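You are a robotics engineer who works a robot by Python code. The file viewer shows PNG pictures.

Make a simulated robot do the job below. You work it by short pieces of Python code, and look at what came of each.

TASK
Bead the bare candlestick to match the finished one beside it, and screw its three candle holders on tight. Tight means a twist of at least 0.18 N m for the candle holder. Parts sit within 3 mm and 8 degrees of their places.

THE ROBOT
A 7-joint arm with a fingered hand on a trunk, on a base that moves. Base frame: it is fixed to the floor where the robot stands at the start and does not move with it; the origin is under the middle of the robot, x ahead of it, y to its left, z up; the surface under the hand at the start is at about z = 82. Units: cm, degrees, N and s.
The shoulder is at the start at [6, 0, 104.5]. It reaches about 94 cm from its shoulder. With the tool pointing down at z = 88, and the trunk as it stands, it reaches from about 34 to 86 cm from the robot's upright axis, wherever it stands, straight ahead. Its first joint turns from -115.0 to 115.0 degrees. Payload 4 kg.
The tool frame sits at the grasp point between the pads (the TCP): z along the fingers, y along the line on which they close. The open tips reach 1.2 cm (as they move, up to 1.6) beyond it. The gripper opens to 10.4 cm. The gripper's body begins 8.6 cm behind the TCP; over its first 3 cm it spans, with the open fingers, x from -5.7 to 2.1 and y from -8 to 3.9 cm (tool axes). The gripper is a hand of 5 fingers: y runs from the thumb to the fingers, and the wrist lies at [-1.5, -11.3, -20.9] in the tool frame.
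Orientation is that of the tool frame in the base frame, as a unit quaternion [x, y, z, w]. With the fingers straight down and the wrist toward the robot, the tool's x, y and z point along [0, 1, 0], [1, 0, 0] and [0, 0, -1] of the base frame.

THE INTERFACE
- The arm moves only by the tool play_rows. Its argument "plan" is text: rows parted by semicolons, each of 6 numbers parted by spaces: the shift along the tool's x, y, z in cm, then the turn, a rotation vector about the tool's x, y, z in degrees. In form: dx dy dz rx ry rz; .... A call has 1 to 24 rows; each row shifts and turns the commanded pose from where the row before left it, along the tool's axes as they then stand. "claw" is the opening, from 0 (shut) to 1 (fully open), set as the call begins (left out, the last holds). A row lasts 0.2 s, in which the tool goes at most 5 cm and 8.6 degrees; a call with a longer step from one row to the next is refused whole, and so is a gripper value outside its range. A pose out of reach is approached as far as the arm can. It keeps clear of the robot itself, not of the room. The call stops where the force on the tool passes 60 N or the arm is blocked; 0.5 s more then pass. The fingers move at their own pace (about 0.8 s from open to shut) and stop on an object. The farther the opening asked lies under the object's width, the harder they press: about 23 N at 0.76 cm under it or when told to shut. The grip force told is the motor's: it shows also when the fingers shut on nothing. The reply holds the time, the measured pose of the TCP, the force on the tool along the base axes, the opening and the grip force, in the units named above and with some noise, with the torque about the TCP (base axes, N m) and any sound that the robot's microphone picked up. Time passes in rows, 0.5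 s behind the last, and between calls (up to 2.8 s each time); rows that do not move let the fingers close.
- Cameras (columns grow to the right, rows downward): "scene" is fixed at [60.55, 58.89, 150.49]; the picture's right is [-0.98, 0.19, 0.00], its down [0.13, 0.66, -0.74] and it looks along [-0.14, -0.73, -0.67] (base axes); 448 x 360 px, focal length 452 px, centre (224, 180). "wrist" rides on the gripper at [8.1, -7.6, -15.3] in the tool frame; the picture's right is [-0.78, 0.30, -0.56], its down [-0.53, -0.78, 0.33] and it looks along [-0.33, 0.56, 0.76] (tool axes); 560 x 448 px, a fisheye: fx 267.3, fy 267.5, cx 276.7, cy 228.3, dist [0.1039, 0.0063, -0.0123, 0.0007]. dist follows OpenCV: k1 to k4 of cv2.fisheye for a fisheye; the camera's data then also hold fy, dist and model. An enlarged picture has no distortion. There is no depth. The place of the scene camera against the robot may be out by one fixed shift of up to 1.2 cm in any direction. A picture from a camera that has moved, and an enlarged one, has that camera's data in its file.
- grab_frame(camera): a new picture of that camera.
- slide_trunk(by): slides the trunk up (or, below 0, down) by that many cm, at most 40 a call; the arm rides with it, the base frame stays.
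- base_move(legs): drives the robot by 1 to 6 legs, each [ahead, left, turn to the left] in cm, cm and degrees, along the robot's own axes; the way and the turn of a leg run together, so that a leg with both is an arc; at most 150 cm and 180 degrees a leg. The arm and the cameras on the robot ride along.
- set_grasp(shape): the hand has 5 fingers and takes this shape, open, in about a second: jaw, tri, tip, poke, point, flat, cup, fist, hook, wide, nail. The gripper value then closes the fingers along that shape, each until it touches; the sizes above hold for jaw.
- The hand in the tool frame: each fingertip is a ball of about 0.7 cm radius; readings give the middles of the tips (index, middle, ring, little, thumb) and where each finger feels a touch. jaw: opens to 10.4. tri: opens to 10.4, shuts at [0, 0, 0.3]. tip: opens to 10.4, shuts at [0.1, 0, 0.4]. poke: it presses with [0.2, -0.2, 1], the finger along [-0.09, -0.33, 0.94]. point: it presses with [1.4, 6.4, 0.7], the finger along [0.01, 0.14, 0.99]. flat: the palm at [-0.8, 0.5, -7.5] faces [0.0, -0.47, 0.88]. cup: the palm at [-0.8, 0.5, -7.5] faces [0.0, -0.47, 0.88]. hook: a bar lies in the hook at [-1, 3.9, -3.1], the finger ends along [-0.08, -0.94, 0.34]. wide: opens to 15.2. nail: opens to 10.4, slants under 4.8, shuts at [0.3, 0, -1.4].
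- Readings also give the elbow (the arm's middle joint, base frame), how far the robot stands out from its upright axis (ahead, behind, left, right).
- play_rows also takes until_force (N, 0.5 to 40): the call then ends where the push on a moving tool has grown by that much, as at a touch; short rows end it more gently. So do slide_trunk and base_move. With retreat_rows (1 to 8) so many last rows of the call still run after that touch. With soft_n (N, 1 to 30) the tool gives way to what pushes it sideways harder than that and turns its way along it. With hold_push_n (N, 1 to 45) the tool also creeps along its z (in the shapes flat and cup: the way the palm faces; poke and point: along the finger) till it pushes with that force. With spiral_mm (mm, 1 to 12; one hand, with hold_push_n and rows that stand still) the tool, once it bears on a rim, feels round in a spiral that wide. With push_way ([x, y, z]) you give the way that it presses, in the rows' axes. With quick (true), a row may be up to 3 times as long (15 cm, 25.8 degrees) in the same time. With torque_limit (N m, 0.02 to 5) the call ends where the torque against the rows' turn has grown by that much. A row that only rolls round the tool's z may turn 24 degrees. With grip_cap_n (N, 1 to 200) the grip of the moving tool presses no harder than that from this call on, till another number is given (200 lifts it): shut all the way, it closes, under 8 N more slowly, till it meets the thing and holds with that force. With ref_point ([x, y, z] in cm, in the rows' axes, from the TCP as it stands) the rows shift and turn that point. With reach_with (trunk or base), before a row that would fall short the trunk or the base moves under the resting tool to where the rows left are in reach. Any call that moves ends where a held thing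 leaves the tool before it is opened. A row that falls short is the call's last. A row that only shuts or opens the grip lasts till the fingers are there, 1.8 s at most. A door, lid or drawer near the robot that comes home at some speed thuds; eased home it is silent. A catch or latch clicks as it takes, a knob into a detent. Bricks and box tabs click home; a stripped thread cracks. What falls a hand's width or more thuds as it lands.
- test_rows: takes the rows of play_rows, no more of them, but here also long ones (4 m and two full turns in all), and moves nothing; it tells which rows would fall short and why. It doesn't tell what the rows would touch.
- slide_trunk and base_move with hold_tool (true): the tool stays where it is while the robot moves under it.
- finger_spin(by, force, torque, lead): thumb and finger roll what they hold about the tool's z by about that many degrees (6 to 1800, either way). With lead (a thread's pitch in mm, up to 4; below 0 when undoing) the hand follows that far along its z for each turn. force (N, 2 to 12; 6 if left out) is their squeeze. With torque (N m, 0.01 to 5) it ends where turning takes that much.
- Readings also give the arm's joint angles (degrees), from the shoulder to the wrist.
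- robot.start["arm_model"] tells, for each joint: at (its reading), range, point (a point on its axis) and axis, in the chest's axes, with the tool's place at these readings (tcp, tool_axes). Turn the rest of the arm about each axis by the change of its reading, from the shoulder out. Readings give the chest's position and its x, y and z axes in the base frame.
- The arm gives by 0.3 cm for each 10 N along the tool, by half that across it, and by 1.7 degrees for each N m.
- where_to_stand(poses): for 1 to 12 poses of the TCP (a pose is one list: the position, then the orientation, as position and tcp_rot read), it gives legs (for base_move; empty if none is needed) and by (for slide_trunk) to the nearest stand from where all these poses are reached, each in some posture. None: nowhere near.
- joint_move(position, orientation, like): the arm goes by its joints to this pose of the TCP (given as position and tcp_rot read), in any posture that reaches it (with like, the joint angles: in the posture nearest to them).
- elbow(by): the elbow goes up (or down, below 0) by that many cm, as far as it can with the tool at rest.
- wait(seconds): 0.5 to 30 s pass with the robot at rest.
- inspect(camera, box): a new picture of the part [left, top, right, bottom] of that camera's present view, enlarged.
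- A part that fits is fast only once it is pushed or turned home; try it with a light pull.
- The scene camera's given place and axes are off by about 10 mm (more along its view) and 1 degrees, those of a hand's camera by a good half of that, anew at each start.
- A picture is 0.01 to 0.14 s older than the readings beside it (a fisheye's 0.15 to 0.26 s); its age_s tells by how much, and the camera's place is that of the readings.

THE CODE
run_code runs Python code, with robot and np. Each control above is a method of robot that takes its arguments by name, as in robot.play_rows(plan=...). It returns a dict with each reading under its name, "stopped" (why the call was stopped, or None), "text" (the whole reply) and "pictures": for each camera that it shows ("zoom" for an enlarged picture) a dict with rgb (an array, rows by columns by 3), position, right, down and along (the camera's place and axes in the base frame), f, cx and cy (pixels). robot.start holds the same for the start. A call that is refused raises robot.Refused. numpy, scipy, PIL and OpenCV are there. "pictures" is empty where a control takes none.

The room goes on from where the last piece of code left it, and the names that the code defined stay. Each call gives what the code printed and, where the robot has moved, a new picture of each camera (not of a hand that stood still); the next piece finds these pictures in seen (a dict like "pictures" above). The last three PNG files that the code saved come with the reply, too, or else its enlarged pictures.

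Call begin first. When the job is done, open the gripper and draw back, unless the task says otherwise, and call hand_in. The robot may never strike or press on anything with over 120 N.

Request:
begin()

```text
The code runs in /workdir/runs/start0.
clock: 0.0
position: [42.91, -21.4, 111.06]
tcp_rot: [0.707, 0.707, 0.0, 0.0]
force: [0.5, -0.4, -0.3]
wrist_torque: [-0.01, -0.02, 0.01]
width: 10.37
finger_force: 0.0
shape: jaw
fingertips: [[0.65, 5.76, 0.33], [-1.06, 5.99, 0.41], [-2.81, 5.92, -0.08], [-4.3, 5.68, -1.85], [0.0, -5.87, 0.21]]
joint angles: [23.8, 0.2, -18.2, 102.1, 30.6, 52.6, -55.4]
elbow: [6.1, -0.32, 139.35]
trunk travel left (down, up): [-62.5, 36.5]
robot x, y, heading: [0.2, -0.01, 0.0]
stands out: [50.6, 27.6, 27.6, 28.7]
chest position: [0.06, -0.03, 104.44]
chest axes: [[1.0, 0.0, -0.0006], [0.0, 1.0, -0.0001], [0.0006, 0.0001, 1.0]]
at 0 s; pictures: scene, wrist
```

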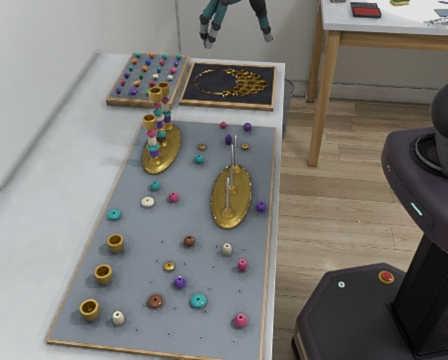

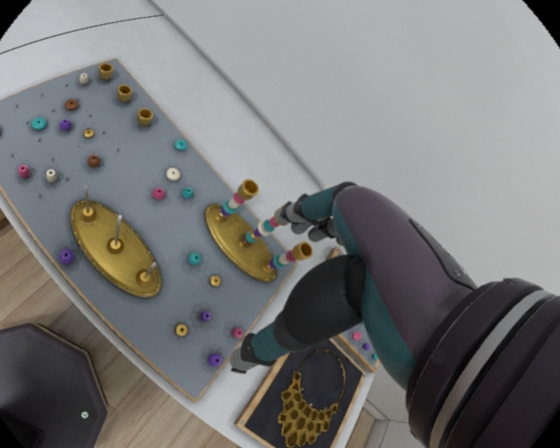

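```python
import json, time
from PIL import Image
print({k:(v if k not in('pictures','text') else None) for k,v in robot.start.items()})
for c,p in robot.start['pictures'].items():
    print(c,{k:v for k,v in p.items() if k!='rgb'})
r=robot.inspect(camera='scene',box=[120,70,210,180]); Image.fromarray(r['pictures']['zoom']['rgb']).save('a.png'); print(r['text']); print({k:v for k,v in r['pictures']['zoom'].items() if k!='rgb'}, r['pictures']['zoom']['rgb'].shape)
r=robot.inspect(camera='scene',box=[170,110,290,240]); Image.fromarray(r['pictures']['zoom']['rgb']).save('b.png')
r=robot.inspect(camera='scene',box=[60,170,280,350]); Image.fromarray(r['pictures']['zoom']['rgb']).save('c.png')
```

```text
{'stopped': None, 'text': None, 'clock': 0.0, 'position': [42.91, -21.4, 111.06], 'tcp_rot': [0.707, 0.707, 0.0, 0.0], 'force': [0.5, -0.4, -0.3], 'wrist_torque': [-0.01, -0.02, 0.01], 'width': 10.37, 'finger_force': 0.0, 'shape': 'jaw', 'fingertips': [[0.65, 5.76, 0.33], [-1.06, 5.99, 0.41], [-2.81, 5.92, -0.08], [-4.3, 5.68, -1.85], [0.0, -5.87, 0.21]], 'joint angles': [23.8, 0.2, -18.2, 102.1, 30.6, 52.6, -55.4], 'elbow': [6.1, -0.32, 139.35], 'trunk travel left (down, up)': [-62.5, 36.5], 'robot x, y, heading': [0.2, -0.01, 0.0], 'stands out': [50.6, 27.6, 27.6, 28.7], 'chest position': [0.06, -0.03, 104.44], 'chest axes': [[1.0, 0.0, -0.0006], [0.0, 1.0, -0.0001], [0.0006, 0.0001, 1.0]], 'pictures': None, 'arm_model': {'at': [23.82, 0.25, -18.2, 102.15, 30.57, 52.56, -55.44], 'range': [[-112.0, 112.0], [-18.0, 155.0], [-147.0, 147.0], [2.0, 152.0], [-164.0, 164.0], [-115.0, 115.0], [-172.0, 172.0]], 'point': [[5.94, -0.01, -9.98], [5.93, -0.01, 0.02], [5.97, -0.03, 10.51], [6.05, -0.08, 35.01], [14.18, -7.4, 32.62], [31.45, -22.97, 27.52], [35.66, -22.97, 21.93]], 'axis':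 [[0.0006, 0.0001, -1.0], [0.4038, 0.9148, 0.0004], [0.0034, -0.0019, 1.0], [0.6693, 0.743, -0.0008], [0.7256, -0.6539, -0.2141], [0.6575, 0.5672, 0.4961], [0.6023, 0.0001, -0.7983]], 'slides': [False, False, False, False, False, False, False], 'tcp': [42.81, -21.46, 6.6], 'tool_axes': [[0.0, 1.0, 0.0001], [1.0, 0.0, 0.0006], [0.0006, 0.0001, -1.0]]}}
scene {'position': array([ 60.55,  58.89, 150.49]), 'right': array([-0.9813,  0.1925,  0.    ]), 'down': array([ 0.129 ,  0.6576, -0.7422]), 'along': array([-0.1429, -0.7284, -0.6701]), 'f': 452.1, 'cx': 224.0, 'cy': 180.0, 'age_s': 0.074}
wrist {'position': array([ 35.44, -13.29, 126.4 ]), 'right': array([ 0.2956, -0.7761,  0.5569]), 'down': array([-0.7768, -0.5347, -0.3327]), 'along': array([ 0.556 , -0.3342, -0.761 ]), 'f': 267.3, 'cx': 276.7, 'cy': 228.3, 'fy': 267.5, 'dist': array([ 0.1039,  0.0063, -0.0123,  0.0007]), 'model': 'fisheye', 'age_s': 0.171}
3.27 times; it has an f, cx and cy of its own
{'position': array([ 60.55,  58.89, 150.49]), 'right': array([-0.9813,  0.1925,  0.    ]), 'down': array([ 0.129 ,  0.6576, -0.7422]), 'along': array([-0.1429, -0.7284, -0.6701]), 'f': 1479.5, 'cx': 417.1, 'cy': 360.0, 'age_s': 0.074} (360, 448, 3)
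at 0 s; pictures: a.png, b.png, c.png
```

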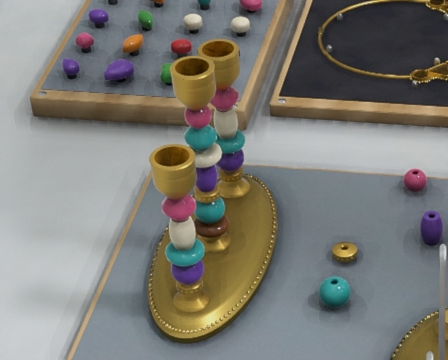

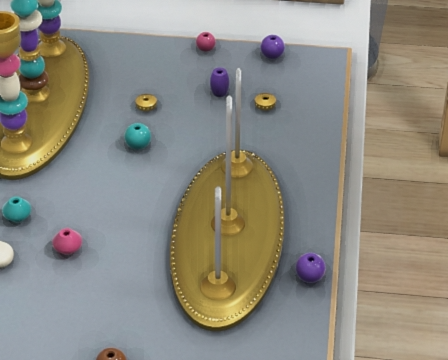

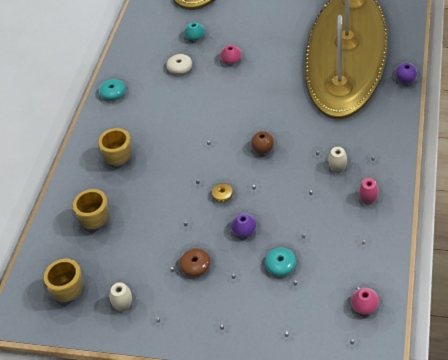

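```python
def zoom(cam,box,name=None,sc=2):
    r=robot.inspect(camera=cam,box=[int(b) for b in box]); p=r['pictures']['zoom']
    if name:
        im=Image.fromarray(p['rgb']); im.resize((im.width*sc,im.height*sc),Image.LANCZOS).save(name)
    return p
z1=zoom('scene',[135,78,185,138],'a.png')
z2=zoom('scene',[135,110,185,170],'b.png')
z3=zoom('wrist',[200,170,330,290],'c.png')
print({k:v for k,v in z3.items() if k!='rgb'})
```

```text
{'position': array([ 35.44, -13.29, 126.4 ]), 'right': array([ 0.2956, -0.7761,  0.5569]), 'down': array([-0.7768, -0.5347, -0.3327]), 'along': array([ 0.556 , -0.3342, -0.761 ]), 'f': 1120.1, 'cx': 331.6, 'cy': 272.3, 'age_s': 0.171}
at 0 s; pictures: a.png, b.png, c.png
```

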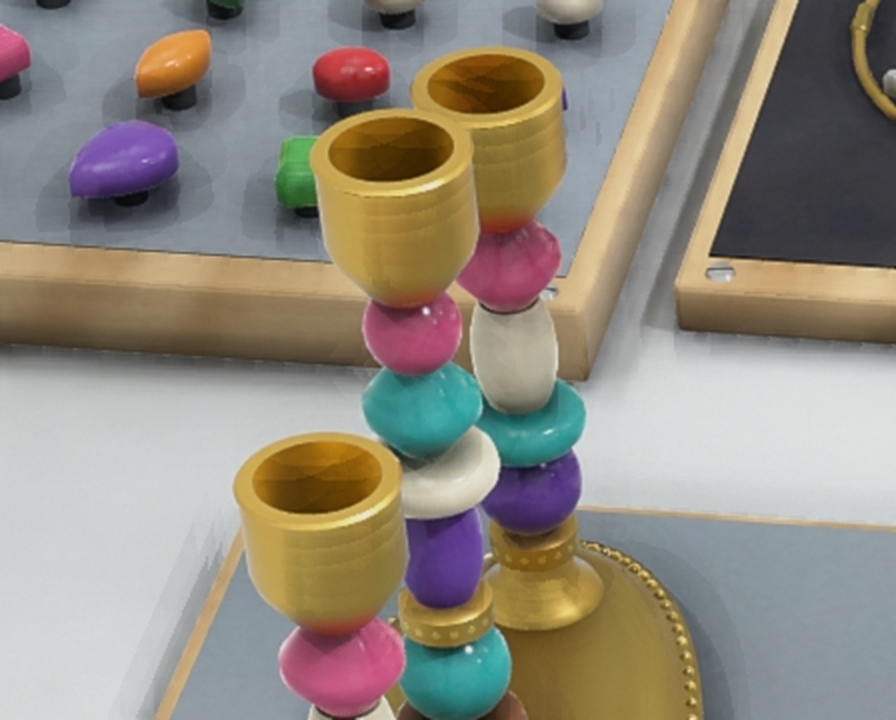

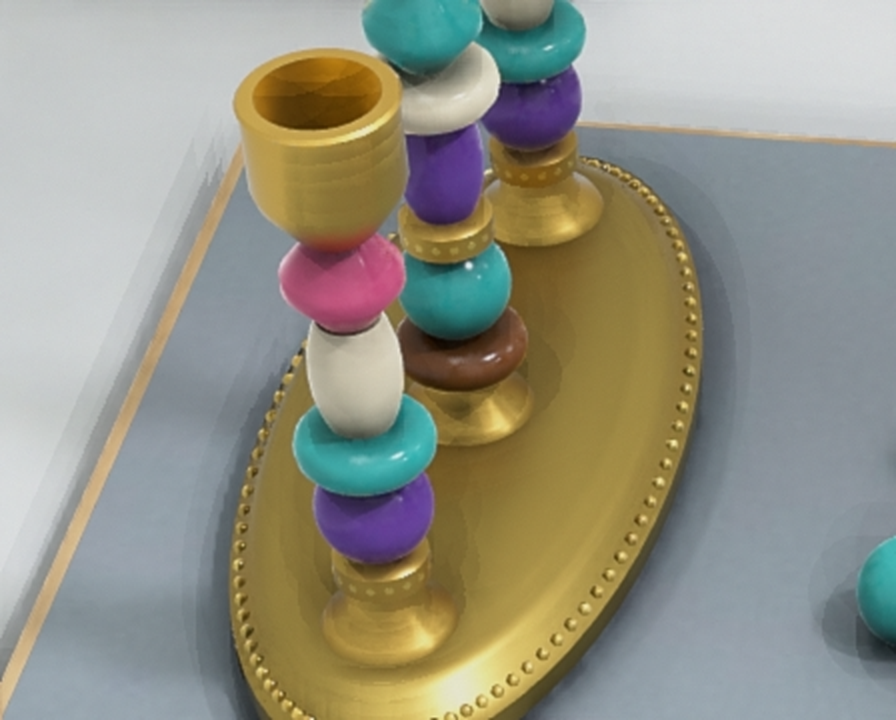

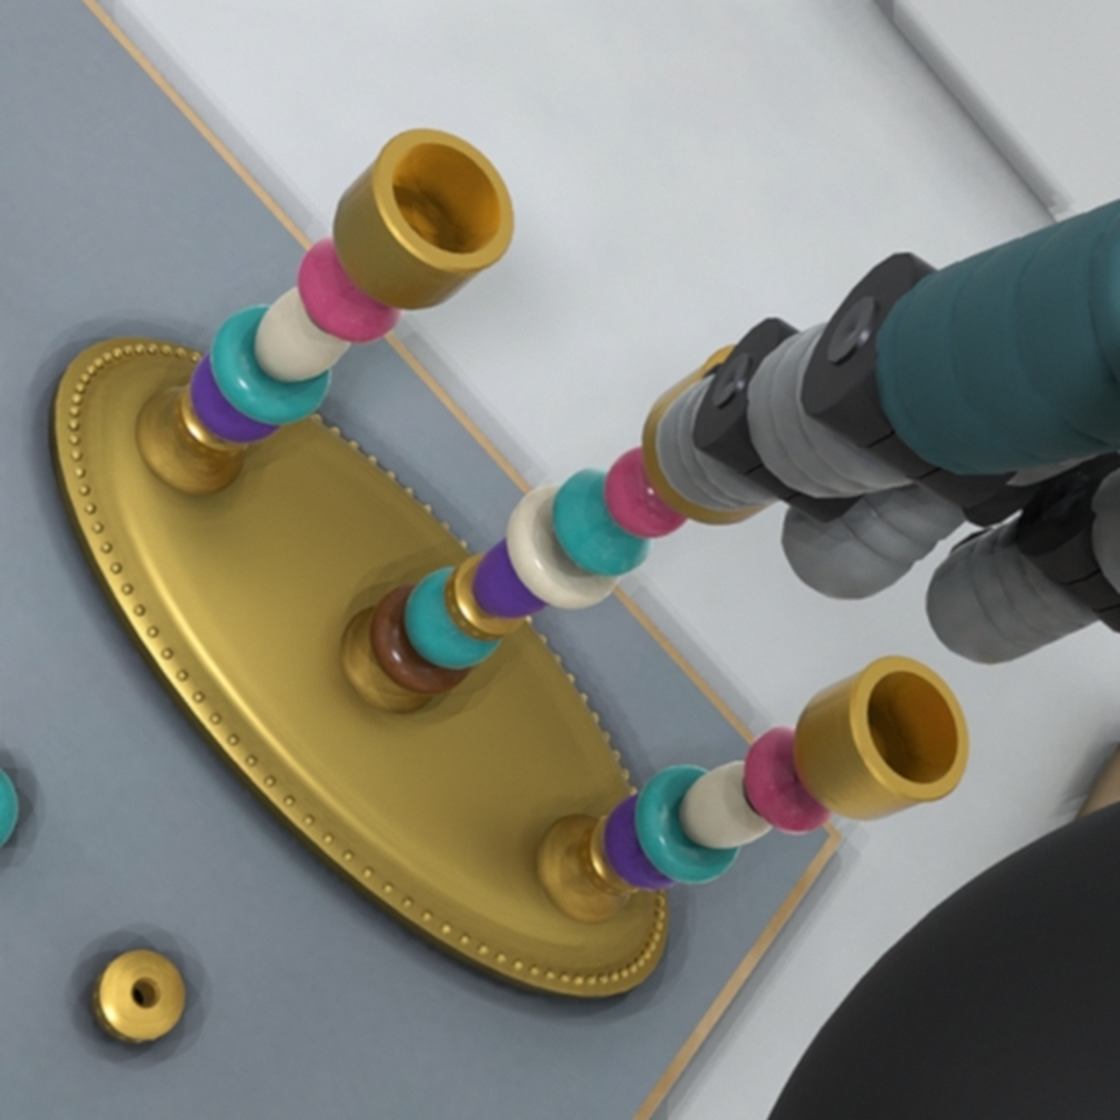

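```python
z1=zoom('scene',[185,112,260,172],'a.png')
z2=zoom('scene',[100,172,190,232],'b.png')
z3=zoom('scene',[140,228,260,332],'c.png')
```

```text
at 0 s; pictures: a.png, b.png, c.png
```

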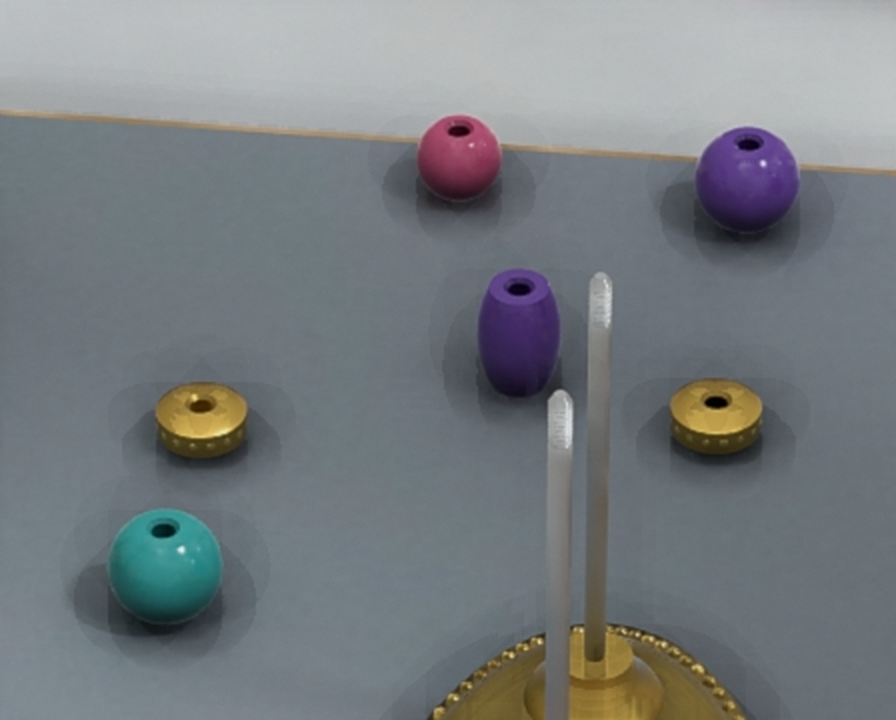

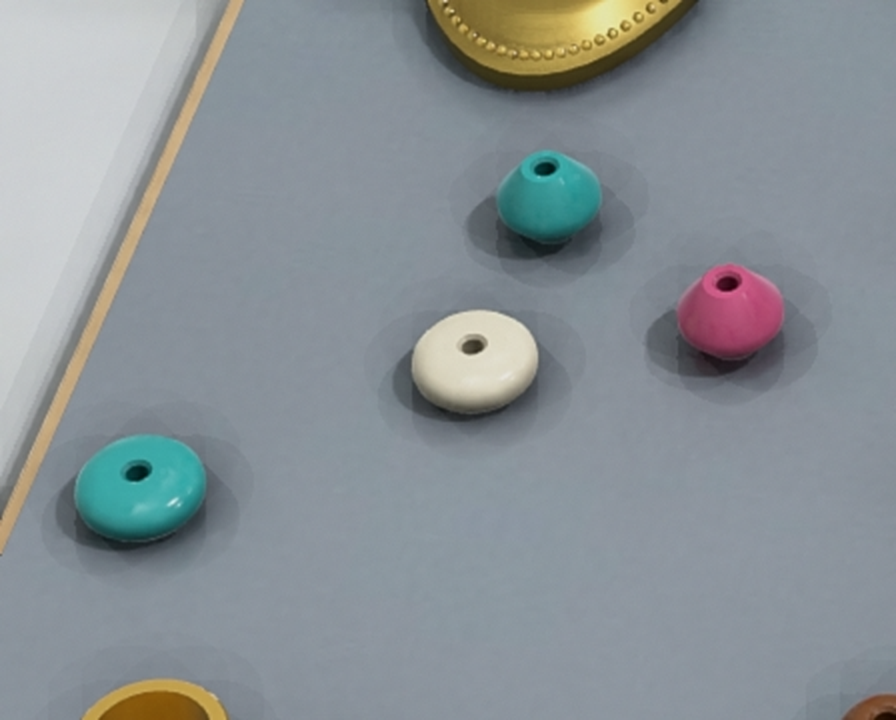

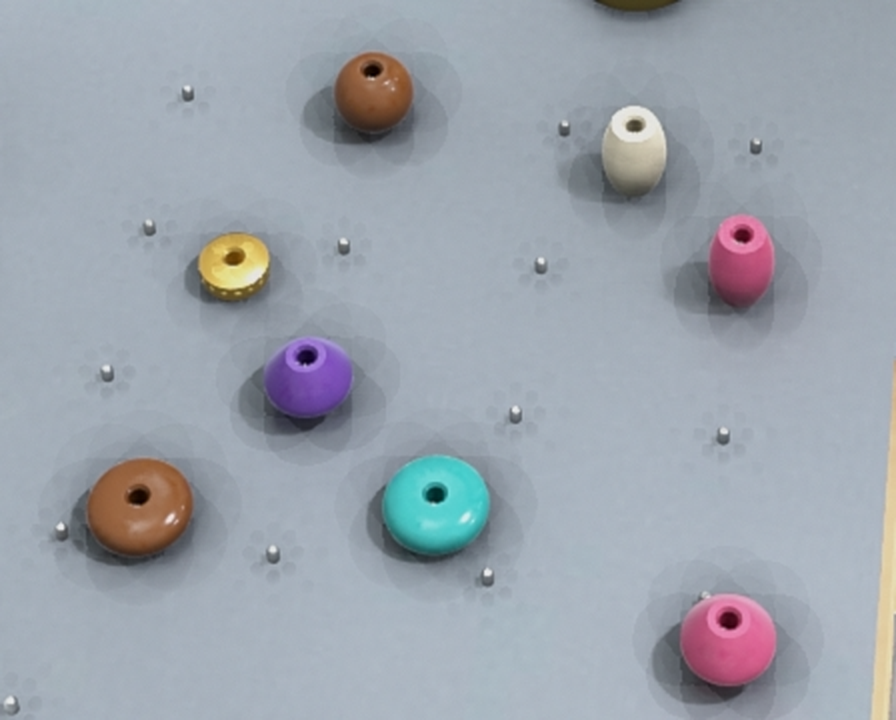

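```python
import cv2
from scipy.spatial.transform import Rotation as Rot
from scipy.optimize import least_squares
np.set_printoptions(precision=2,suppress=True,linewidth=160)
def ray(p,u,v):
    if p.get('model')=='fisheye':
        K=np.array([[p['f'],0,p['cx']],[0,p['fy'],p['cy']],[0,0,1]])
        x,y=cv2.fisheye.undistortPoints(np.array([[[u,v]]],float),K,np.array(p['dist']))[0,0]
    else: x,y=(u-p['cx'])/p['f'],(v-p['cy'])/p['f']
    d=x*p['right']+y*p['down']+p['along']; return np.array(p['position'],float),d/np.linalg.norm(d)
def proj(p,X):
    d=np.array(X,float)-p['position']; c=np.array([d@p['right'],d@p['down'],d@p['along']])
    if p.get('model')=='fisheye':
        r=np.hypot(c[0],c[1]); th=np.arctan2(r,c[2]); k=p['dist']; td=th*(1+k[0]*th**2+k[1]*th**4+k[2]*th**6+k[3]*th**8)
        return np.array([p['cx']+p['f']*td*c[0]/r,p['cy']+p['fy']*td*c[1]/r])
    return np.array([p['cx']+p['f']*c[0]/c[2],p['cy']+p['f']*c[1]/c[2]])
def onz(p,u,v,z):
    o,d=ray(p,u,v); return o+d*(z-o[2])/d[2]
def tri(rays):
    A=np.zeros((3,3));b=np.zeros(3)
    for o,d in rays:
        M=np.eye(3)-np.outer(d,d);A+=M;b+=M@o
    X=np.linalg.solve(A,b)
    return X,[round(float(np.linalg.norm(np.cross(X-o,d))),2) for o,d in rays]
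S0=robot.start['pictures']['scene'];W0=robot.start['pictures']['wrist']
items={'pinkS':((223,125),(238,332)),'purpR1':((247,127),(215,360)),'purpO':((228,140),(206,316)),'gold1':((202,147),(215,281)),'gold2':((245,147),(181,330)),
'tealR':((199,159),(195,259)),'tealB':((155,186),(188,193)),'creamD':((147,202),(173,174)),'pinkB1':((173,197),(159,193)),'tealD1':((114,214),(181,145)),'purpR2':((261,207),(66,257)),
'brownS':((189,241),(94,161)),'creamO1':((227,249),(51,175)),'pinkO':((242,264),(24,171)),'gold3':((169,266),(89,133)),'purpB':((180,282),(66,125)),'brownD':((155,301),(72,104)),'tealD2':((198,300),(39,123)),
'creamO2':((118,318),(84,78)),'h1':((115,242),(145,117)),'h2':((103,273),(124,93)),'h3':((90,309),(106,71)),
'rodA_top':((235,135),(155,263)),'rodB_top':((232.5,145),(120,216)),'rodC_top':((228,177.5),(85,186)),'rodA_b':((234,168),(145,276)),'rodB_b':((231,189),(115,244)),'rodC_b':((228,211),(88,211)),
'finC':((150,119),(250,188)),'finA':((163,85),(304,251))}
rough={}
for k,(a,b) in items.items():
    X,e=tri([ray(S0,*a),ray(W0,*b)]); rough[k]=X; print(k,X,e)
print(onz(S0,240,320,83))
```

```text
pinkS [ 43.37 -30.93  86.24] [0.21, 0.21]
purpR1 [ 37.87 -29.02  86.22] [0.3, 0.3]
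purpO [ 43.39 -25.05  86.02] [0.28, 0.28]
gold1 [ 49.52 -24.35  85.28] [0.06, 0.06]
gold2 [ 39.87 -22.59  85.27] [0.33, 0.33]
tealR [ 50.94 -19.7   85.63] [0.06, 0.06]
tealB [ 61.26 -13.18  84.93] [0.16, 0.16]
creamD [63.21 -9.06 84.46] [0.24, 0.24]
pinkB1 [57.93 -9.09 85.02] [0.07, 0.07]
tealD1 [69.89 -6.85 84.42] [0.33, 0.33]
purpR2 [40.99 -3.18 84.76] [0.29, 0.29]
brownS [56.31  2.87 84.56] [0.01, 0.01]
creamO1 [49.85  6.37 84.96] [0.17, 0.17]
pinkO [47.89 10.19 84.86] [0.19, 0.19]
gold3 [60.59  7.44 83.85] [0.05, 0.05]
purpB [59.1  11.43 84.1 ] [0.0, 0.0]
brownD [63.66 14.21 83.69] [0.09, 0.09]
tealD2 [56.56 15.43 83.8 ] [0.03, 0.03]
creamO2 [69.7  16.82 84.44] [0.19, 0.19]
h1 [69.59  1.64 85.58] [0.38, 0.38]
h2 [71.74  8.24 85.4 ] [0.44, 0.44]
h3 [73.95 14.82 85.12] [0.34, 0.34]
rodA_top [ 44.12 -14.2   95.39] [0.22, 0.22]
rodB_top [45.91 -8.3  97.54] [0.21, 0.21]
rodC_top [47.83 -2.33 94.69] [0.05, 0.05]
rodA_b [ 44.23 -14.18  86.53] [0.24, 0.24]
rodB_b [46.11 -8.15 86.15] [0.2, 0.2]
rodC_b [48.03 -2.11 86.12] [0.25, 0.25]
finC [ 60.39 -20.14  97.13] [0.3, 0.3]
finA [ 56.39 -31.73  97.77] [0.56, 0.56]
[50.22 20.05 83.  ]
at 0 s; pictures: none, as the robot has not moved
```

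```python
last=dict(robot.start)
def upd(r):
    global last
    if 'position' in r: last=r
    return r
def pose(r=None):
    r=r or last
    return np.array(r['position'],float),Rot.from_quat(r['tcp_rot'])
RD=Rot.from_matrix(np.array([[0,1,0],[1,0,0],[0,0,-1]],float).T)
def Ryaw(a): return Rot.from_euler('z',a,degrees=True)*RD
def fmt(rows): return '; '.join(' '.join('%.4f'%x for x in r) for r in rows)
def brief(r):
    print('t',r.get('clock'),'pos',r.get('position'),'F',r.get('force'),'T',r.get('wrist_torque'),'w',r.get('width'),'ff',r.get('finger_force'),'stop',r.get('stopped'))
def rows_to(p0,R0,p1,R1,step=3.0,astep=7.0,nmin=1):
    dR=(R0.inv()*R1).as_rotvec(degrees=True)
    n=int(max(nmin,np.ceil(np.linalg.norm(p1-p0)/step),np.ceil(np.linalg.norm(dR)/astep)))
    rows=[];Rc=R0
    for i in range(n):
        rows.append(list(Rc.inv().apply((p1-p0)/n))+list(dR/n)); Rc=Rc*Rot.from_rotvec(dR/n,degrees=True)
    return rows
def play(rows,**kw):
    r=None
    for i in range(0,len(rows),24):
        r=upd(robot.play_rows(plan=fmt(rows[i:i+24]),**kw))
        if r['stopped']: print('STOP',r['stopped']); break
    return r
def goto(p,R=None,step=3.0,astep=7.0,**kw):
    p0,R0=pose()
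    if R is None: R=R0
    return play(rows_to(p0,R0,np.array(p,float),R,step,astep),**kw)
Z6=[0]*6
r=upd(robot.set_grasp(shape='tip')); print(r['text'])
for c in (0.35,0.18):
    r=play([Z6]*4,claw=c); print(r['text'])
print(r['pictures'].keys())
z=zoom('scene',[190,0,290,70],'a.png')
z=zoom('wrist',[190,170,400,380],'b.png',1)
```

```text
clock: 0.9
position: [42.87, -21.36, 111.03]
tcp_rot: [0.707, 0.707, -0.001, 0.0]
force: [0.7, -0.2, -0.3]
wrist_torque: [0.01, -0.01, -0.01]
width: 10.31
finger_force: 0.2
shape: tip
fingertips: [[0.11, 5.81, 0.32], [-0.85, -0.4, -4.23], [-2.56, -0.88, -5.03], [-3.55, -0.99, -5.53], [0.0, -5.87, 0.21]]
joint angles: [23.8, 0.2, -18.2, 102.3, 30.5, 52.5, -55.4]
elbow: [5.9, 0.13, 139.41]
trunk travel left (down, up): [-62.5, 36.5]
robot x, y, heading: [0.2, -0.01, 0.0]
stands out: [49.6, 27.6, 27.6, 28.7]
chest position: [0.05, -0.03, 104.44]
chest axes: [[1.0, 0.0, -0.0006], [0.0, 1.0, -0.0001], [0.0006, 0.0001, 1.0]]
clock: 3.0
position: [42.88, -21.36, 111.03]
tcp_rot: [0.707, 0.707, -0.001, 0.0]
force: [-0.2, 0.2, 0.8]
mean force: [-0.16, -0.02, -0.09]
wrist_torque: [0.0, -0.03, 0.0]
width: 3.69
finger_force: 0.2
shape: tip
fingertips: [[0.0, 2.49, 0.34], [-0.86, -0.34, -4.73], [-2.47, -0.72, -5.51], [-3.59, -0.86, -6.1], [-0.05, -2.58, 0.26]]
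joint angles: [23.8, 0.2, -18.2, 102.2, 30.5, 52.5, -55.4]
elbow: [5.9, 0.13, 139.41]
joints allow a turn about the tool's z of: [170.0, -110.0]
trunk travel left (down, up): [-62.5, 36.5]
robot x, y, heading: [0.2, -0.01, 0.0]
stands out: [47.9, 27.6, 27.6, 28.7]
chest position: [0.06, -0.03, 104.44]
chest axes: [[1.0, 0.0, -0.0006], [0.0, 1.0, -0.0001], [0.0006, 0.0001, 1.0]]
clock: 5.0
position: [42.88, -21.36, 111.02]
tcp_rot: [0.707, 0.707, -0.001, 0.0]
force: [0.3, 0.3, 0.0]
mean force: [-0.01, -0.15, 0.07]
wrist_torque: [-0.02, -0.01, 0.01]
width: 1.91
finger_force: 0.1
shape: tip
fingertips: [[-0.02, 1.6, 0.31], [-0.86, -0.34, -4.73], [-2.49, -0.8, -5.64], [-3.72, -0.81, -6.12], [0.0, -1.71, 0.31]]
joint angles: [23.8, 0.2, -18.2, 102.2, 30.5, 52.5, -55.4]
elbow: [6.23, -0.1, 139.37]
joints allow a turn about the tool's z of: [170.0, -110.0]
trunk travel left (down, up): [-62.5, 36.5]
robot x, y, heading: [0.2, -0.01, 0.0]
stands out: [47.2, 27.6, 27.6, 28.7]
chest position: [0.06, -0.03, 104.44]
chest axes: [[1.0, 0.0, -0.0006], [0.0, 1.0, -0.0001], [0.0006, 0.0001, 1.0]]
dict_keys([])
at 5 s; pictures: scene, wrist, a.png, b.png
```

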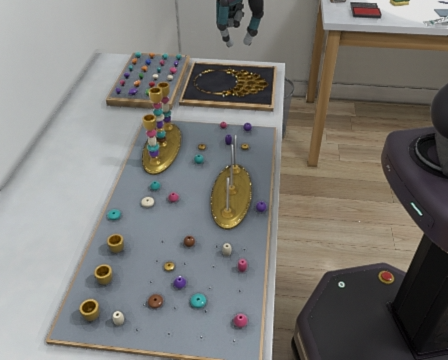

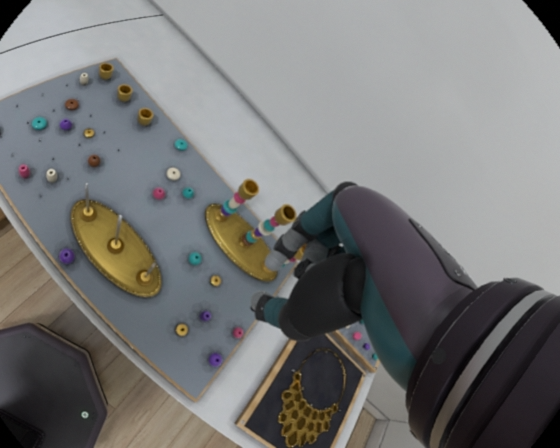

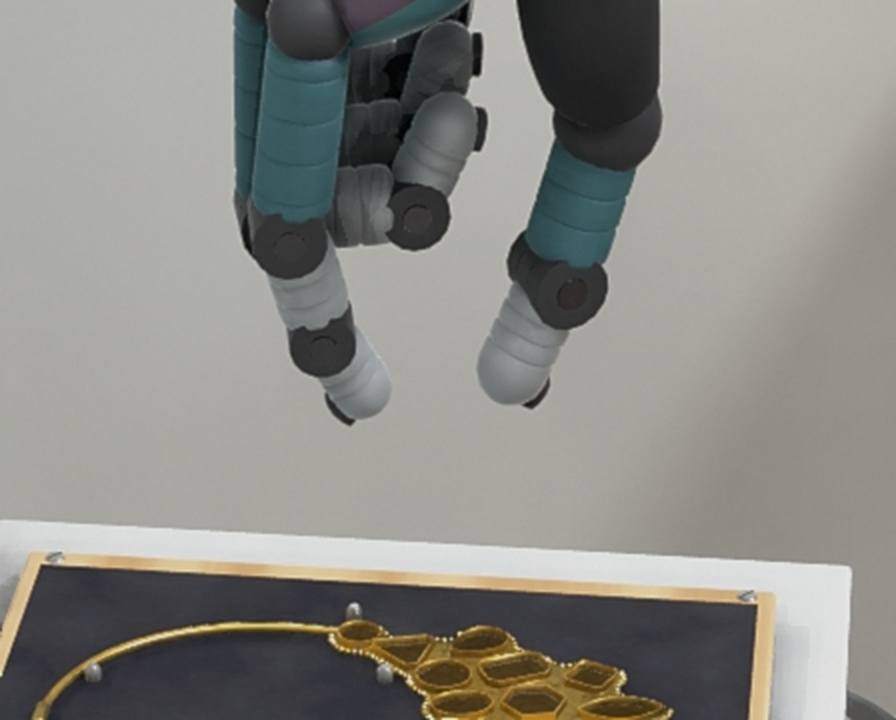

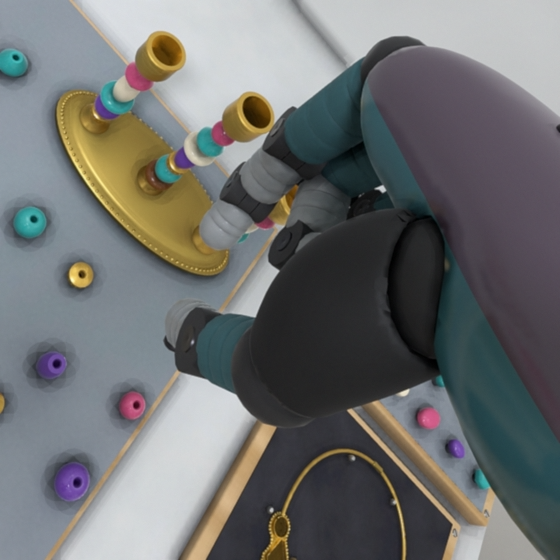

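```python
from scipy import ndimage as ndi
beadnames=[k for k in rough if not k.startswith(('rod','fin','h'))]
def colmask(rgb,name):
    im=cv2.GaussianBlur(rgb,(0,0),1.2).astype(float); R,G,B=im[...,0],im[...,1],im[...,2]; S=R+G+B+1e-3
    if name.startswith('pink'): f=(R-G)/S
    elif name.startswith('purp'): f=(B-G)/S+0.5*(R-G)/S
    elif name.startswith('teal'): f=(G-R)/S
    elif name.startswith(('gold','h','brown')): f=(R-B)/S
    elif name.startswith('cream'): f=(R-B)/S
    return f
def seg(p,name,uv,rpx):
    rgb=p['rgb']; f=colmask(rgb,name); H,W=f.shape
    bg=np.median(f); yy,xx=np.mgrid[:H,:W]
    near=np.hypot(xx-uv[0],yy-uv[1])<rpx*1.6
    if near.sum()<10: return None
    fg=np.percentile(f[near],88)
    if fg-bg<0.03: return None
    m=f>bg+0.45*(fg-bg)
    m=ndi.binary_fill_holes(ndi.binary_closing(ndi.binary_opening(m,iterations=2),iterations=2))
    lab,n=ndi.label(m)
    best=None
    for i in range(1,n+1):
        mm=lab==i; a=mm.sum()
        if a<0.25*np.pi*rpx**2: continue
        c=np.array([xx[mm].mean(),yy[mm].mean()]); d=np.linalg.norm(c-uv)
        if best is None or d<best[0]: best=(d,mm)
    if best is None or best[0]>2.2*rpx: return None
    mm=best[1]
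    if mm[:4].any() or mm[-4:].any() or mm[:,:4].any() or mm[:,-4:].any(): return None
    cnt=max(cv2.findContours(mm.astype(np.uint8),cv2.RETR_EXTERNAL,cv2.CHAIN_APPROX_NONE)[0],key=len)
    hull=cv2.convexHull(cnt); M=cv2.moments(hull)
    return dict(c=np.array([M['m10']/M['m00'],M['m01']/M['m00']]),hull=hull,sol=mm.sum()/M['m00'],area=M['m00'])
def camof(cam):
    return robot.grab_frame(camera=cam)['pictures'][cam]
def zoomat(cam,full,X,half=None):
    uv=proj(full,X); H,W=full['rgb'].shape[:2]
    if half is None: half=46 if cam=='wrist' else 30
    if not(10<uv[0]<W-10 and 10<uv[1]<H-10): return None
    hx=half if cam=='wrist' else half*448/360
    u=np.clip(uv[0],hx,W-hx); v=np.clip(uv[1],half,H-half)
    return zoom(cam,[round(u-hx),round(v-half),round(u+hx),round(v+half)])
def nop(p): return {k:v for k,v in p.items() if k!='rgb'}
obs=[]
def survey(cam,pos,tag,names=None,save=None,corr=lambda p:p):
    full=camof(cam); tiles=[]
    for k in (names or beadnames):
        X=pos[k]; d=X-full['position']; dist=np.linalg.norm(d)
        if d@full['along']/dist<np.cos(np.radians(48)): continue
        p=zoomat(cam,corr(full),X)
        if p is None: continue
        uv=proj(corr(p),X); rpx=np.linalg.norm(proj(corr(p),X+1.0*np.cross(d,[0,0,1])/np.linalg.norm(np.cross(d,[0,0,1])))-uv)
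        s=seg(p,k,uv,rpx)
        if s is None or s['sol']<0.95: continue
        obs.append(dict(cam=cam,tag=tag,name=k,p=nop(p),uv=s['c'],area=s['area'],hull=s['hull'],tcp=pose()))
        im=p['rgb'].copy(); cv2.polylines(im,[s['hull']],True,(255,255,0),1)
        t=cv2.getRectSubPix(im,(int(rpx*4),int(rpx*4)),tuple(map(float,s['c']))); t=cv2.resize(t,(160,160)); cv2.putText(t,k,(2,12),0,0.45,(255,255,255),1); tiles.append(t)
    if save and tiles: mosaic(tiles,save)
    return len(tiles)
def mosaic(tiles,name,nc=6):
    tiles=list(tiles)
    while len(tiles)%nc and len(tiles)>nc: tiles.append(np.zeros_like(tiles[0]))
    nc=min(nc,len(tiles))
    Image.fromarray(np.vstack([np.hstack(tiles[i:i+nc]) for i in range(0,len(tiles),nc)])).save(name)
t0=time.time()
print(survey('scene',rough,'s',save='a.png'),time.time()-t0)
print(survey('wrist',rough,0,save='b.png'),time.time()-t0)
print(robot.grab_frame(camera='wrist')['text'])
```

```text
19 6.865247488021851
16 21.508286714553833
taken
at 5 s; pictures: a.png, b.png
```

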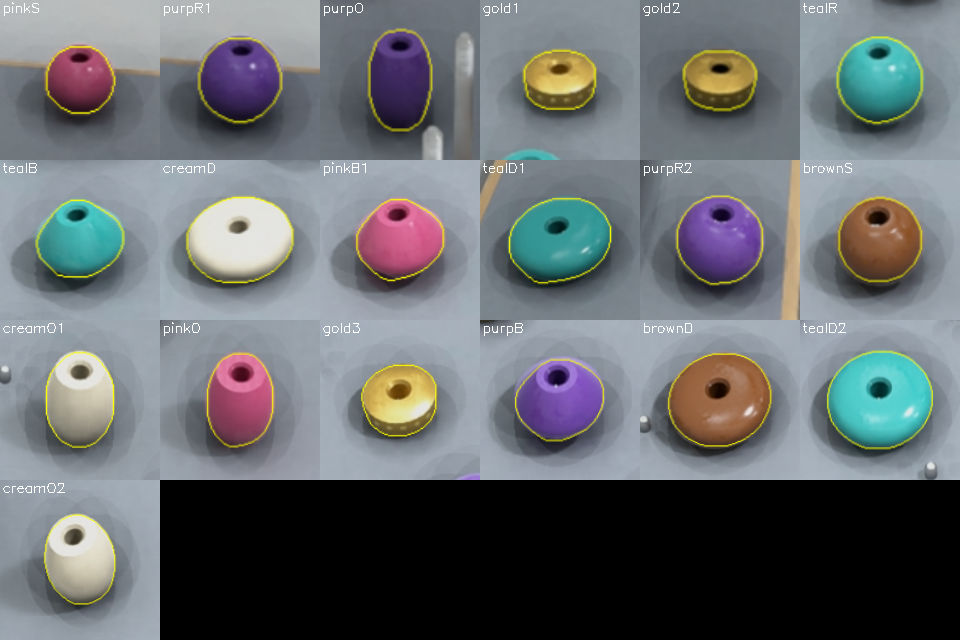

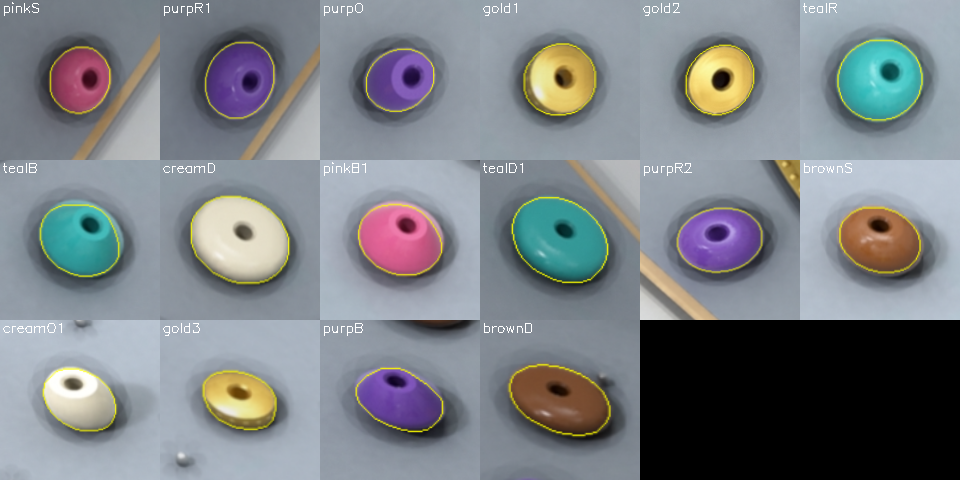

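```python
rough['pinkB2']=onz(S0,240,320,84.0); beadnames.append('pinkB2')
print(survey('scene',rough,'s',names=['pinkB2']))
def Rtilt(yaw,tx=0,ty=0): return Rot.from_rotvec([tx,ty,0],degrees=True)*Ryaw(yaw)
def settle(n=2): return play([Z6]*n)
P=[((42,-12,105),Rtilt(0)),((46,8,104),Rtilt(0)),((52,18,98),Rtilt(30))]
for i,(p,R) in enumerate(P):
    r=goto(p,R); r=settle(); brief(r); print(r['joint angles'], r['tcp_rot'])
    print(survey('wrist',rough,i+1,save='abc'[i]+'.png'))
```

```text
1
t 6.9 pos [41.96, -12.11, 104.97] F [-0.4, -0.7, 0.2] T [0.0, 0.03, 0.06] w 1.92 ff 0.1 stop None
[17.9, -7.2, -10.3, 119.3, 26.0, 37.2, -45.0] [0.707, 0.707, -0.001, 0.0]
19
t 10.3 pos [45.84, 7.92, 103.88] F [-0.5, -0.1, 0.0] T [0.0, 0.02, -0.01] w 1.92 ff 0.1 stop None
[12.9, -4.7, 24.5, 118.8, -10.7, 29.6, 19.7] [0.707, 0.707, -0.001, 0.0]
16
t 12.9 pos [52.18, 18.23, 98.2] F [0.1, 1.0, 0.0] T [-0.01, 0.0, 0.01] w 1.91 ff 0.1 stop None
[10.4, 17.4, 31.8, 107.8, -3.8, 20.5, -9.6] [0.5, 0.866, 0.002, 0.001]
10
at 13 s; pictures: scene, wrist, a.png, b.png, c.png
```

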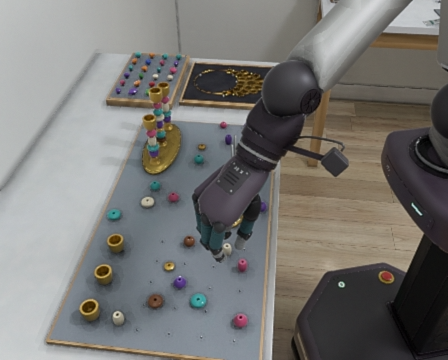

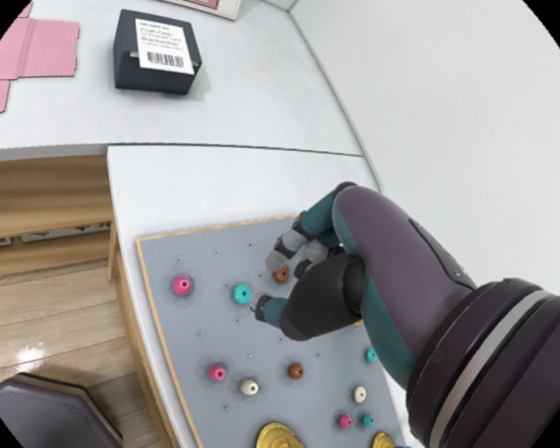

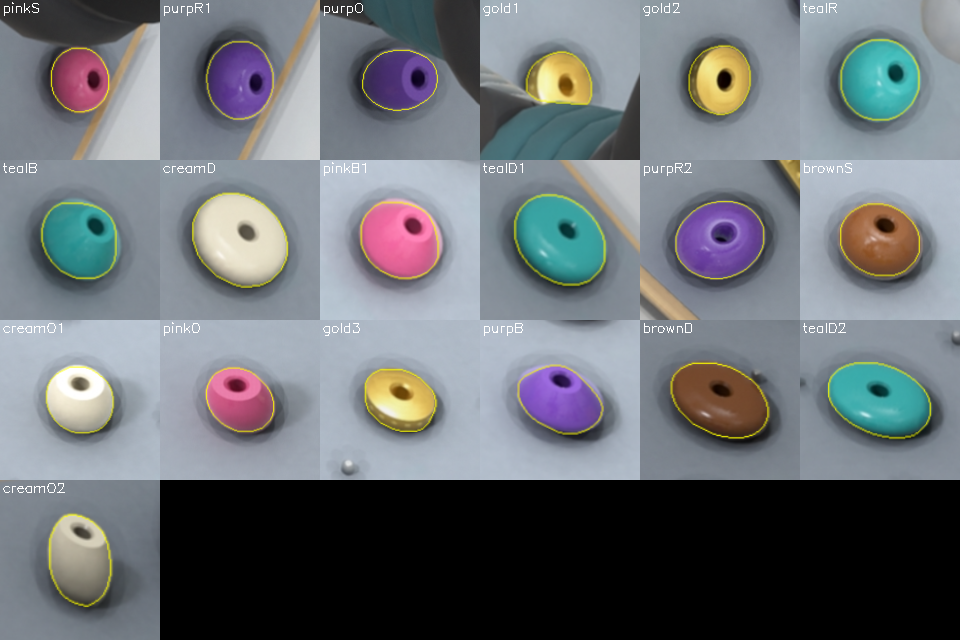

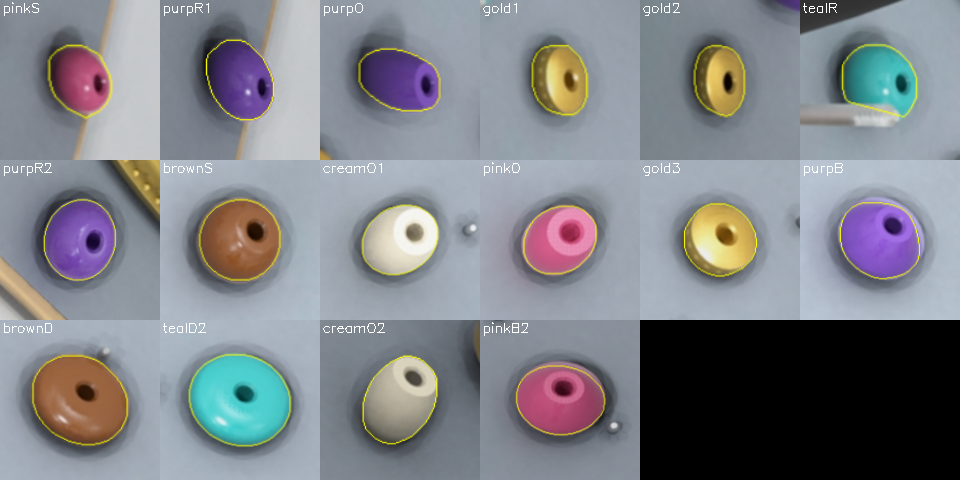

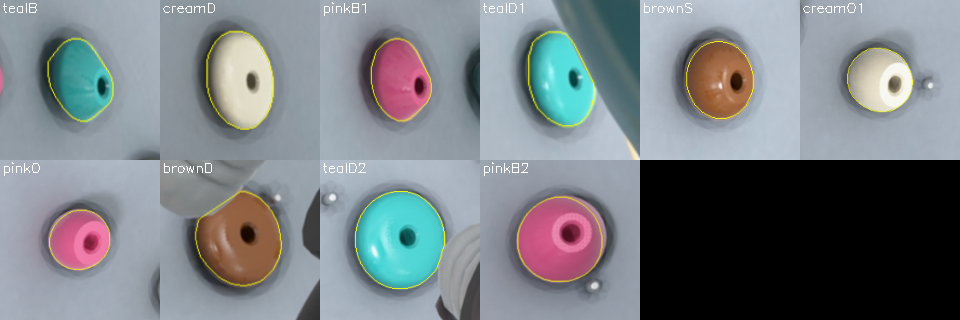

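```python
bad={(1,'gold1'),(2,'tealR'),(2,'pinkS'),(3,'tealD1'),(3,'brownD')}
P=[((60,10,97),Rtilt(-35)),((62,2,103),Rtilt(-75)),((54,4,104),Rtilt(-20,0,20)),((50,2,104),Rtilt(10,-20,0)),((48,-8,105),Rtilt(50)),((46,-12,105),Rtilt(20,15,-12)),((45,-20,106),Rtilt(-45))]
for i,(p,R) in enumerate(P):
    p0,R0=pose()
    if i==0 or i==1: goto([p0[0],p0[1],104])
    r=goto(p,R); r=settle(); brief(r); print(r['joint angles'], r['tcp_rot'])
    print(survey('wrist',rough,i+4,save='s%d.png'%(i+4)))
ims=[np.array(Image.open('s%d.png'%i)) for i in range(4,11)]
ims=[np.pad(a,((0,0),(0,960-a.shape[1]),(0,0))) for a in ims]
Image.fromarray(np.vstack(ims[:3])).save('a.png');Image.fromarray(np.vstack(ims[3:5])).save('b.png');Image.fromarray(np.vstack(ims[5:])).save('c.png')
```

```text
t 17.1 pos [59.98, 10.01, 96.89] F [-0.5, -0.2, -0.1] T [0.02, 0.04, 0.05] w 1.93 ff 0.1 stop None
[-19.4, 27.2, -0.2, 93.1, -43.4, 45.0, 81.8] [0.887, 0.461, -0.001, 0.0]
10
t 20.6 pos [62.21, 1.83, 103.19] F [0.0, 0.7, -0.7] T [0.01, -0.01, 0.01] w 1.93 ff 0.1 stop None
[-18.3, 34.0, -7.6, 71.8, -34.0, 75.3, 95.9] [0.991, 0.133, -0.005, 0.002]
12
t 23.6 pos [54.06, 4.13, 103.75] F [-1.1, 0.1, 0.0] T [0.01, 0.0, 0.04] w 1.93 ff 0.0 stop None
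[-2.9, 18.8, 6.8, 88.4, -18.5, 60.1, 34.5] [0.807, 0.566, -0.136, -0.099]
14
t 25.9 pos [49.97, 2.06, 104.23] F [0.2, 0.1, 0.2] T [-0.01, 0.01, 0.0] w 1.93 ff 0.0 stop None
[-2.1, 2.6, 8.3, 111.7, -29.8, 34.6, 13.6] [0.632, 0.755, -0.134, 0.109]
18
t 29.1 pos [48.09, -8.01, 104.82] F [0.7, -0.4, 0.8] T [0.0, 0.02, 0.04] w 1.93 ff 0.0 stop None
[23.3, 12.0, -3.3, 99.8, 40.9, 64.6, -93.4] [0.343, 0.939, -0.002, 0.001]
14
t 31.3 pos [46.14, -11.99, 105.15] F [-0.1, -0.5, 0.4] T [-0.01, -0.03, -0.01] w 1.93 ff 0.0 stop None
[32.8, 6.6, -8.5, 114.4, 66.1, 57.6, -95.0] [0.567, 0.806, 0.168, 0.012]
16
t 34.4 pos [44.51, -19.88, 105.8] F [0.3, 0.6, 1.0] T [0.02, 0.03, 0.0] w 1.93 ff 0.2 stop None
[30.1, -0.7, 6.2, 111.9, -21.4, 35.8, 34.6] [0.923, 0.385, -0.002, -0.001]
10
at 34 s; pictures: scene, wrist, a.png, b.png, c.png
```

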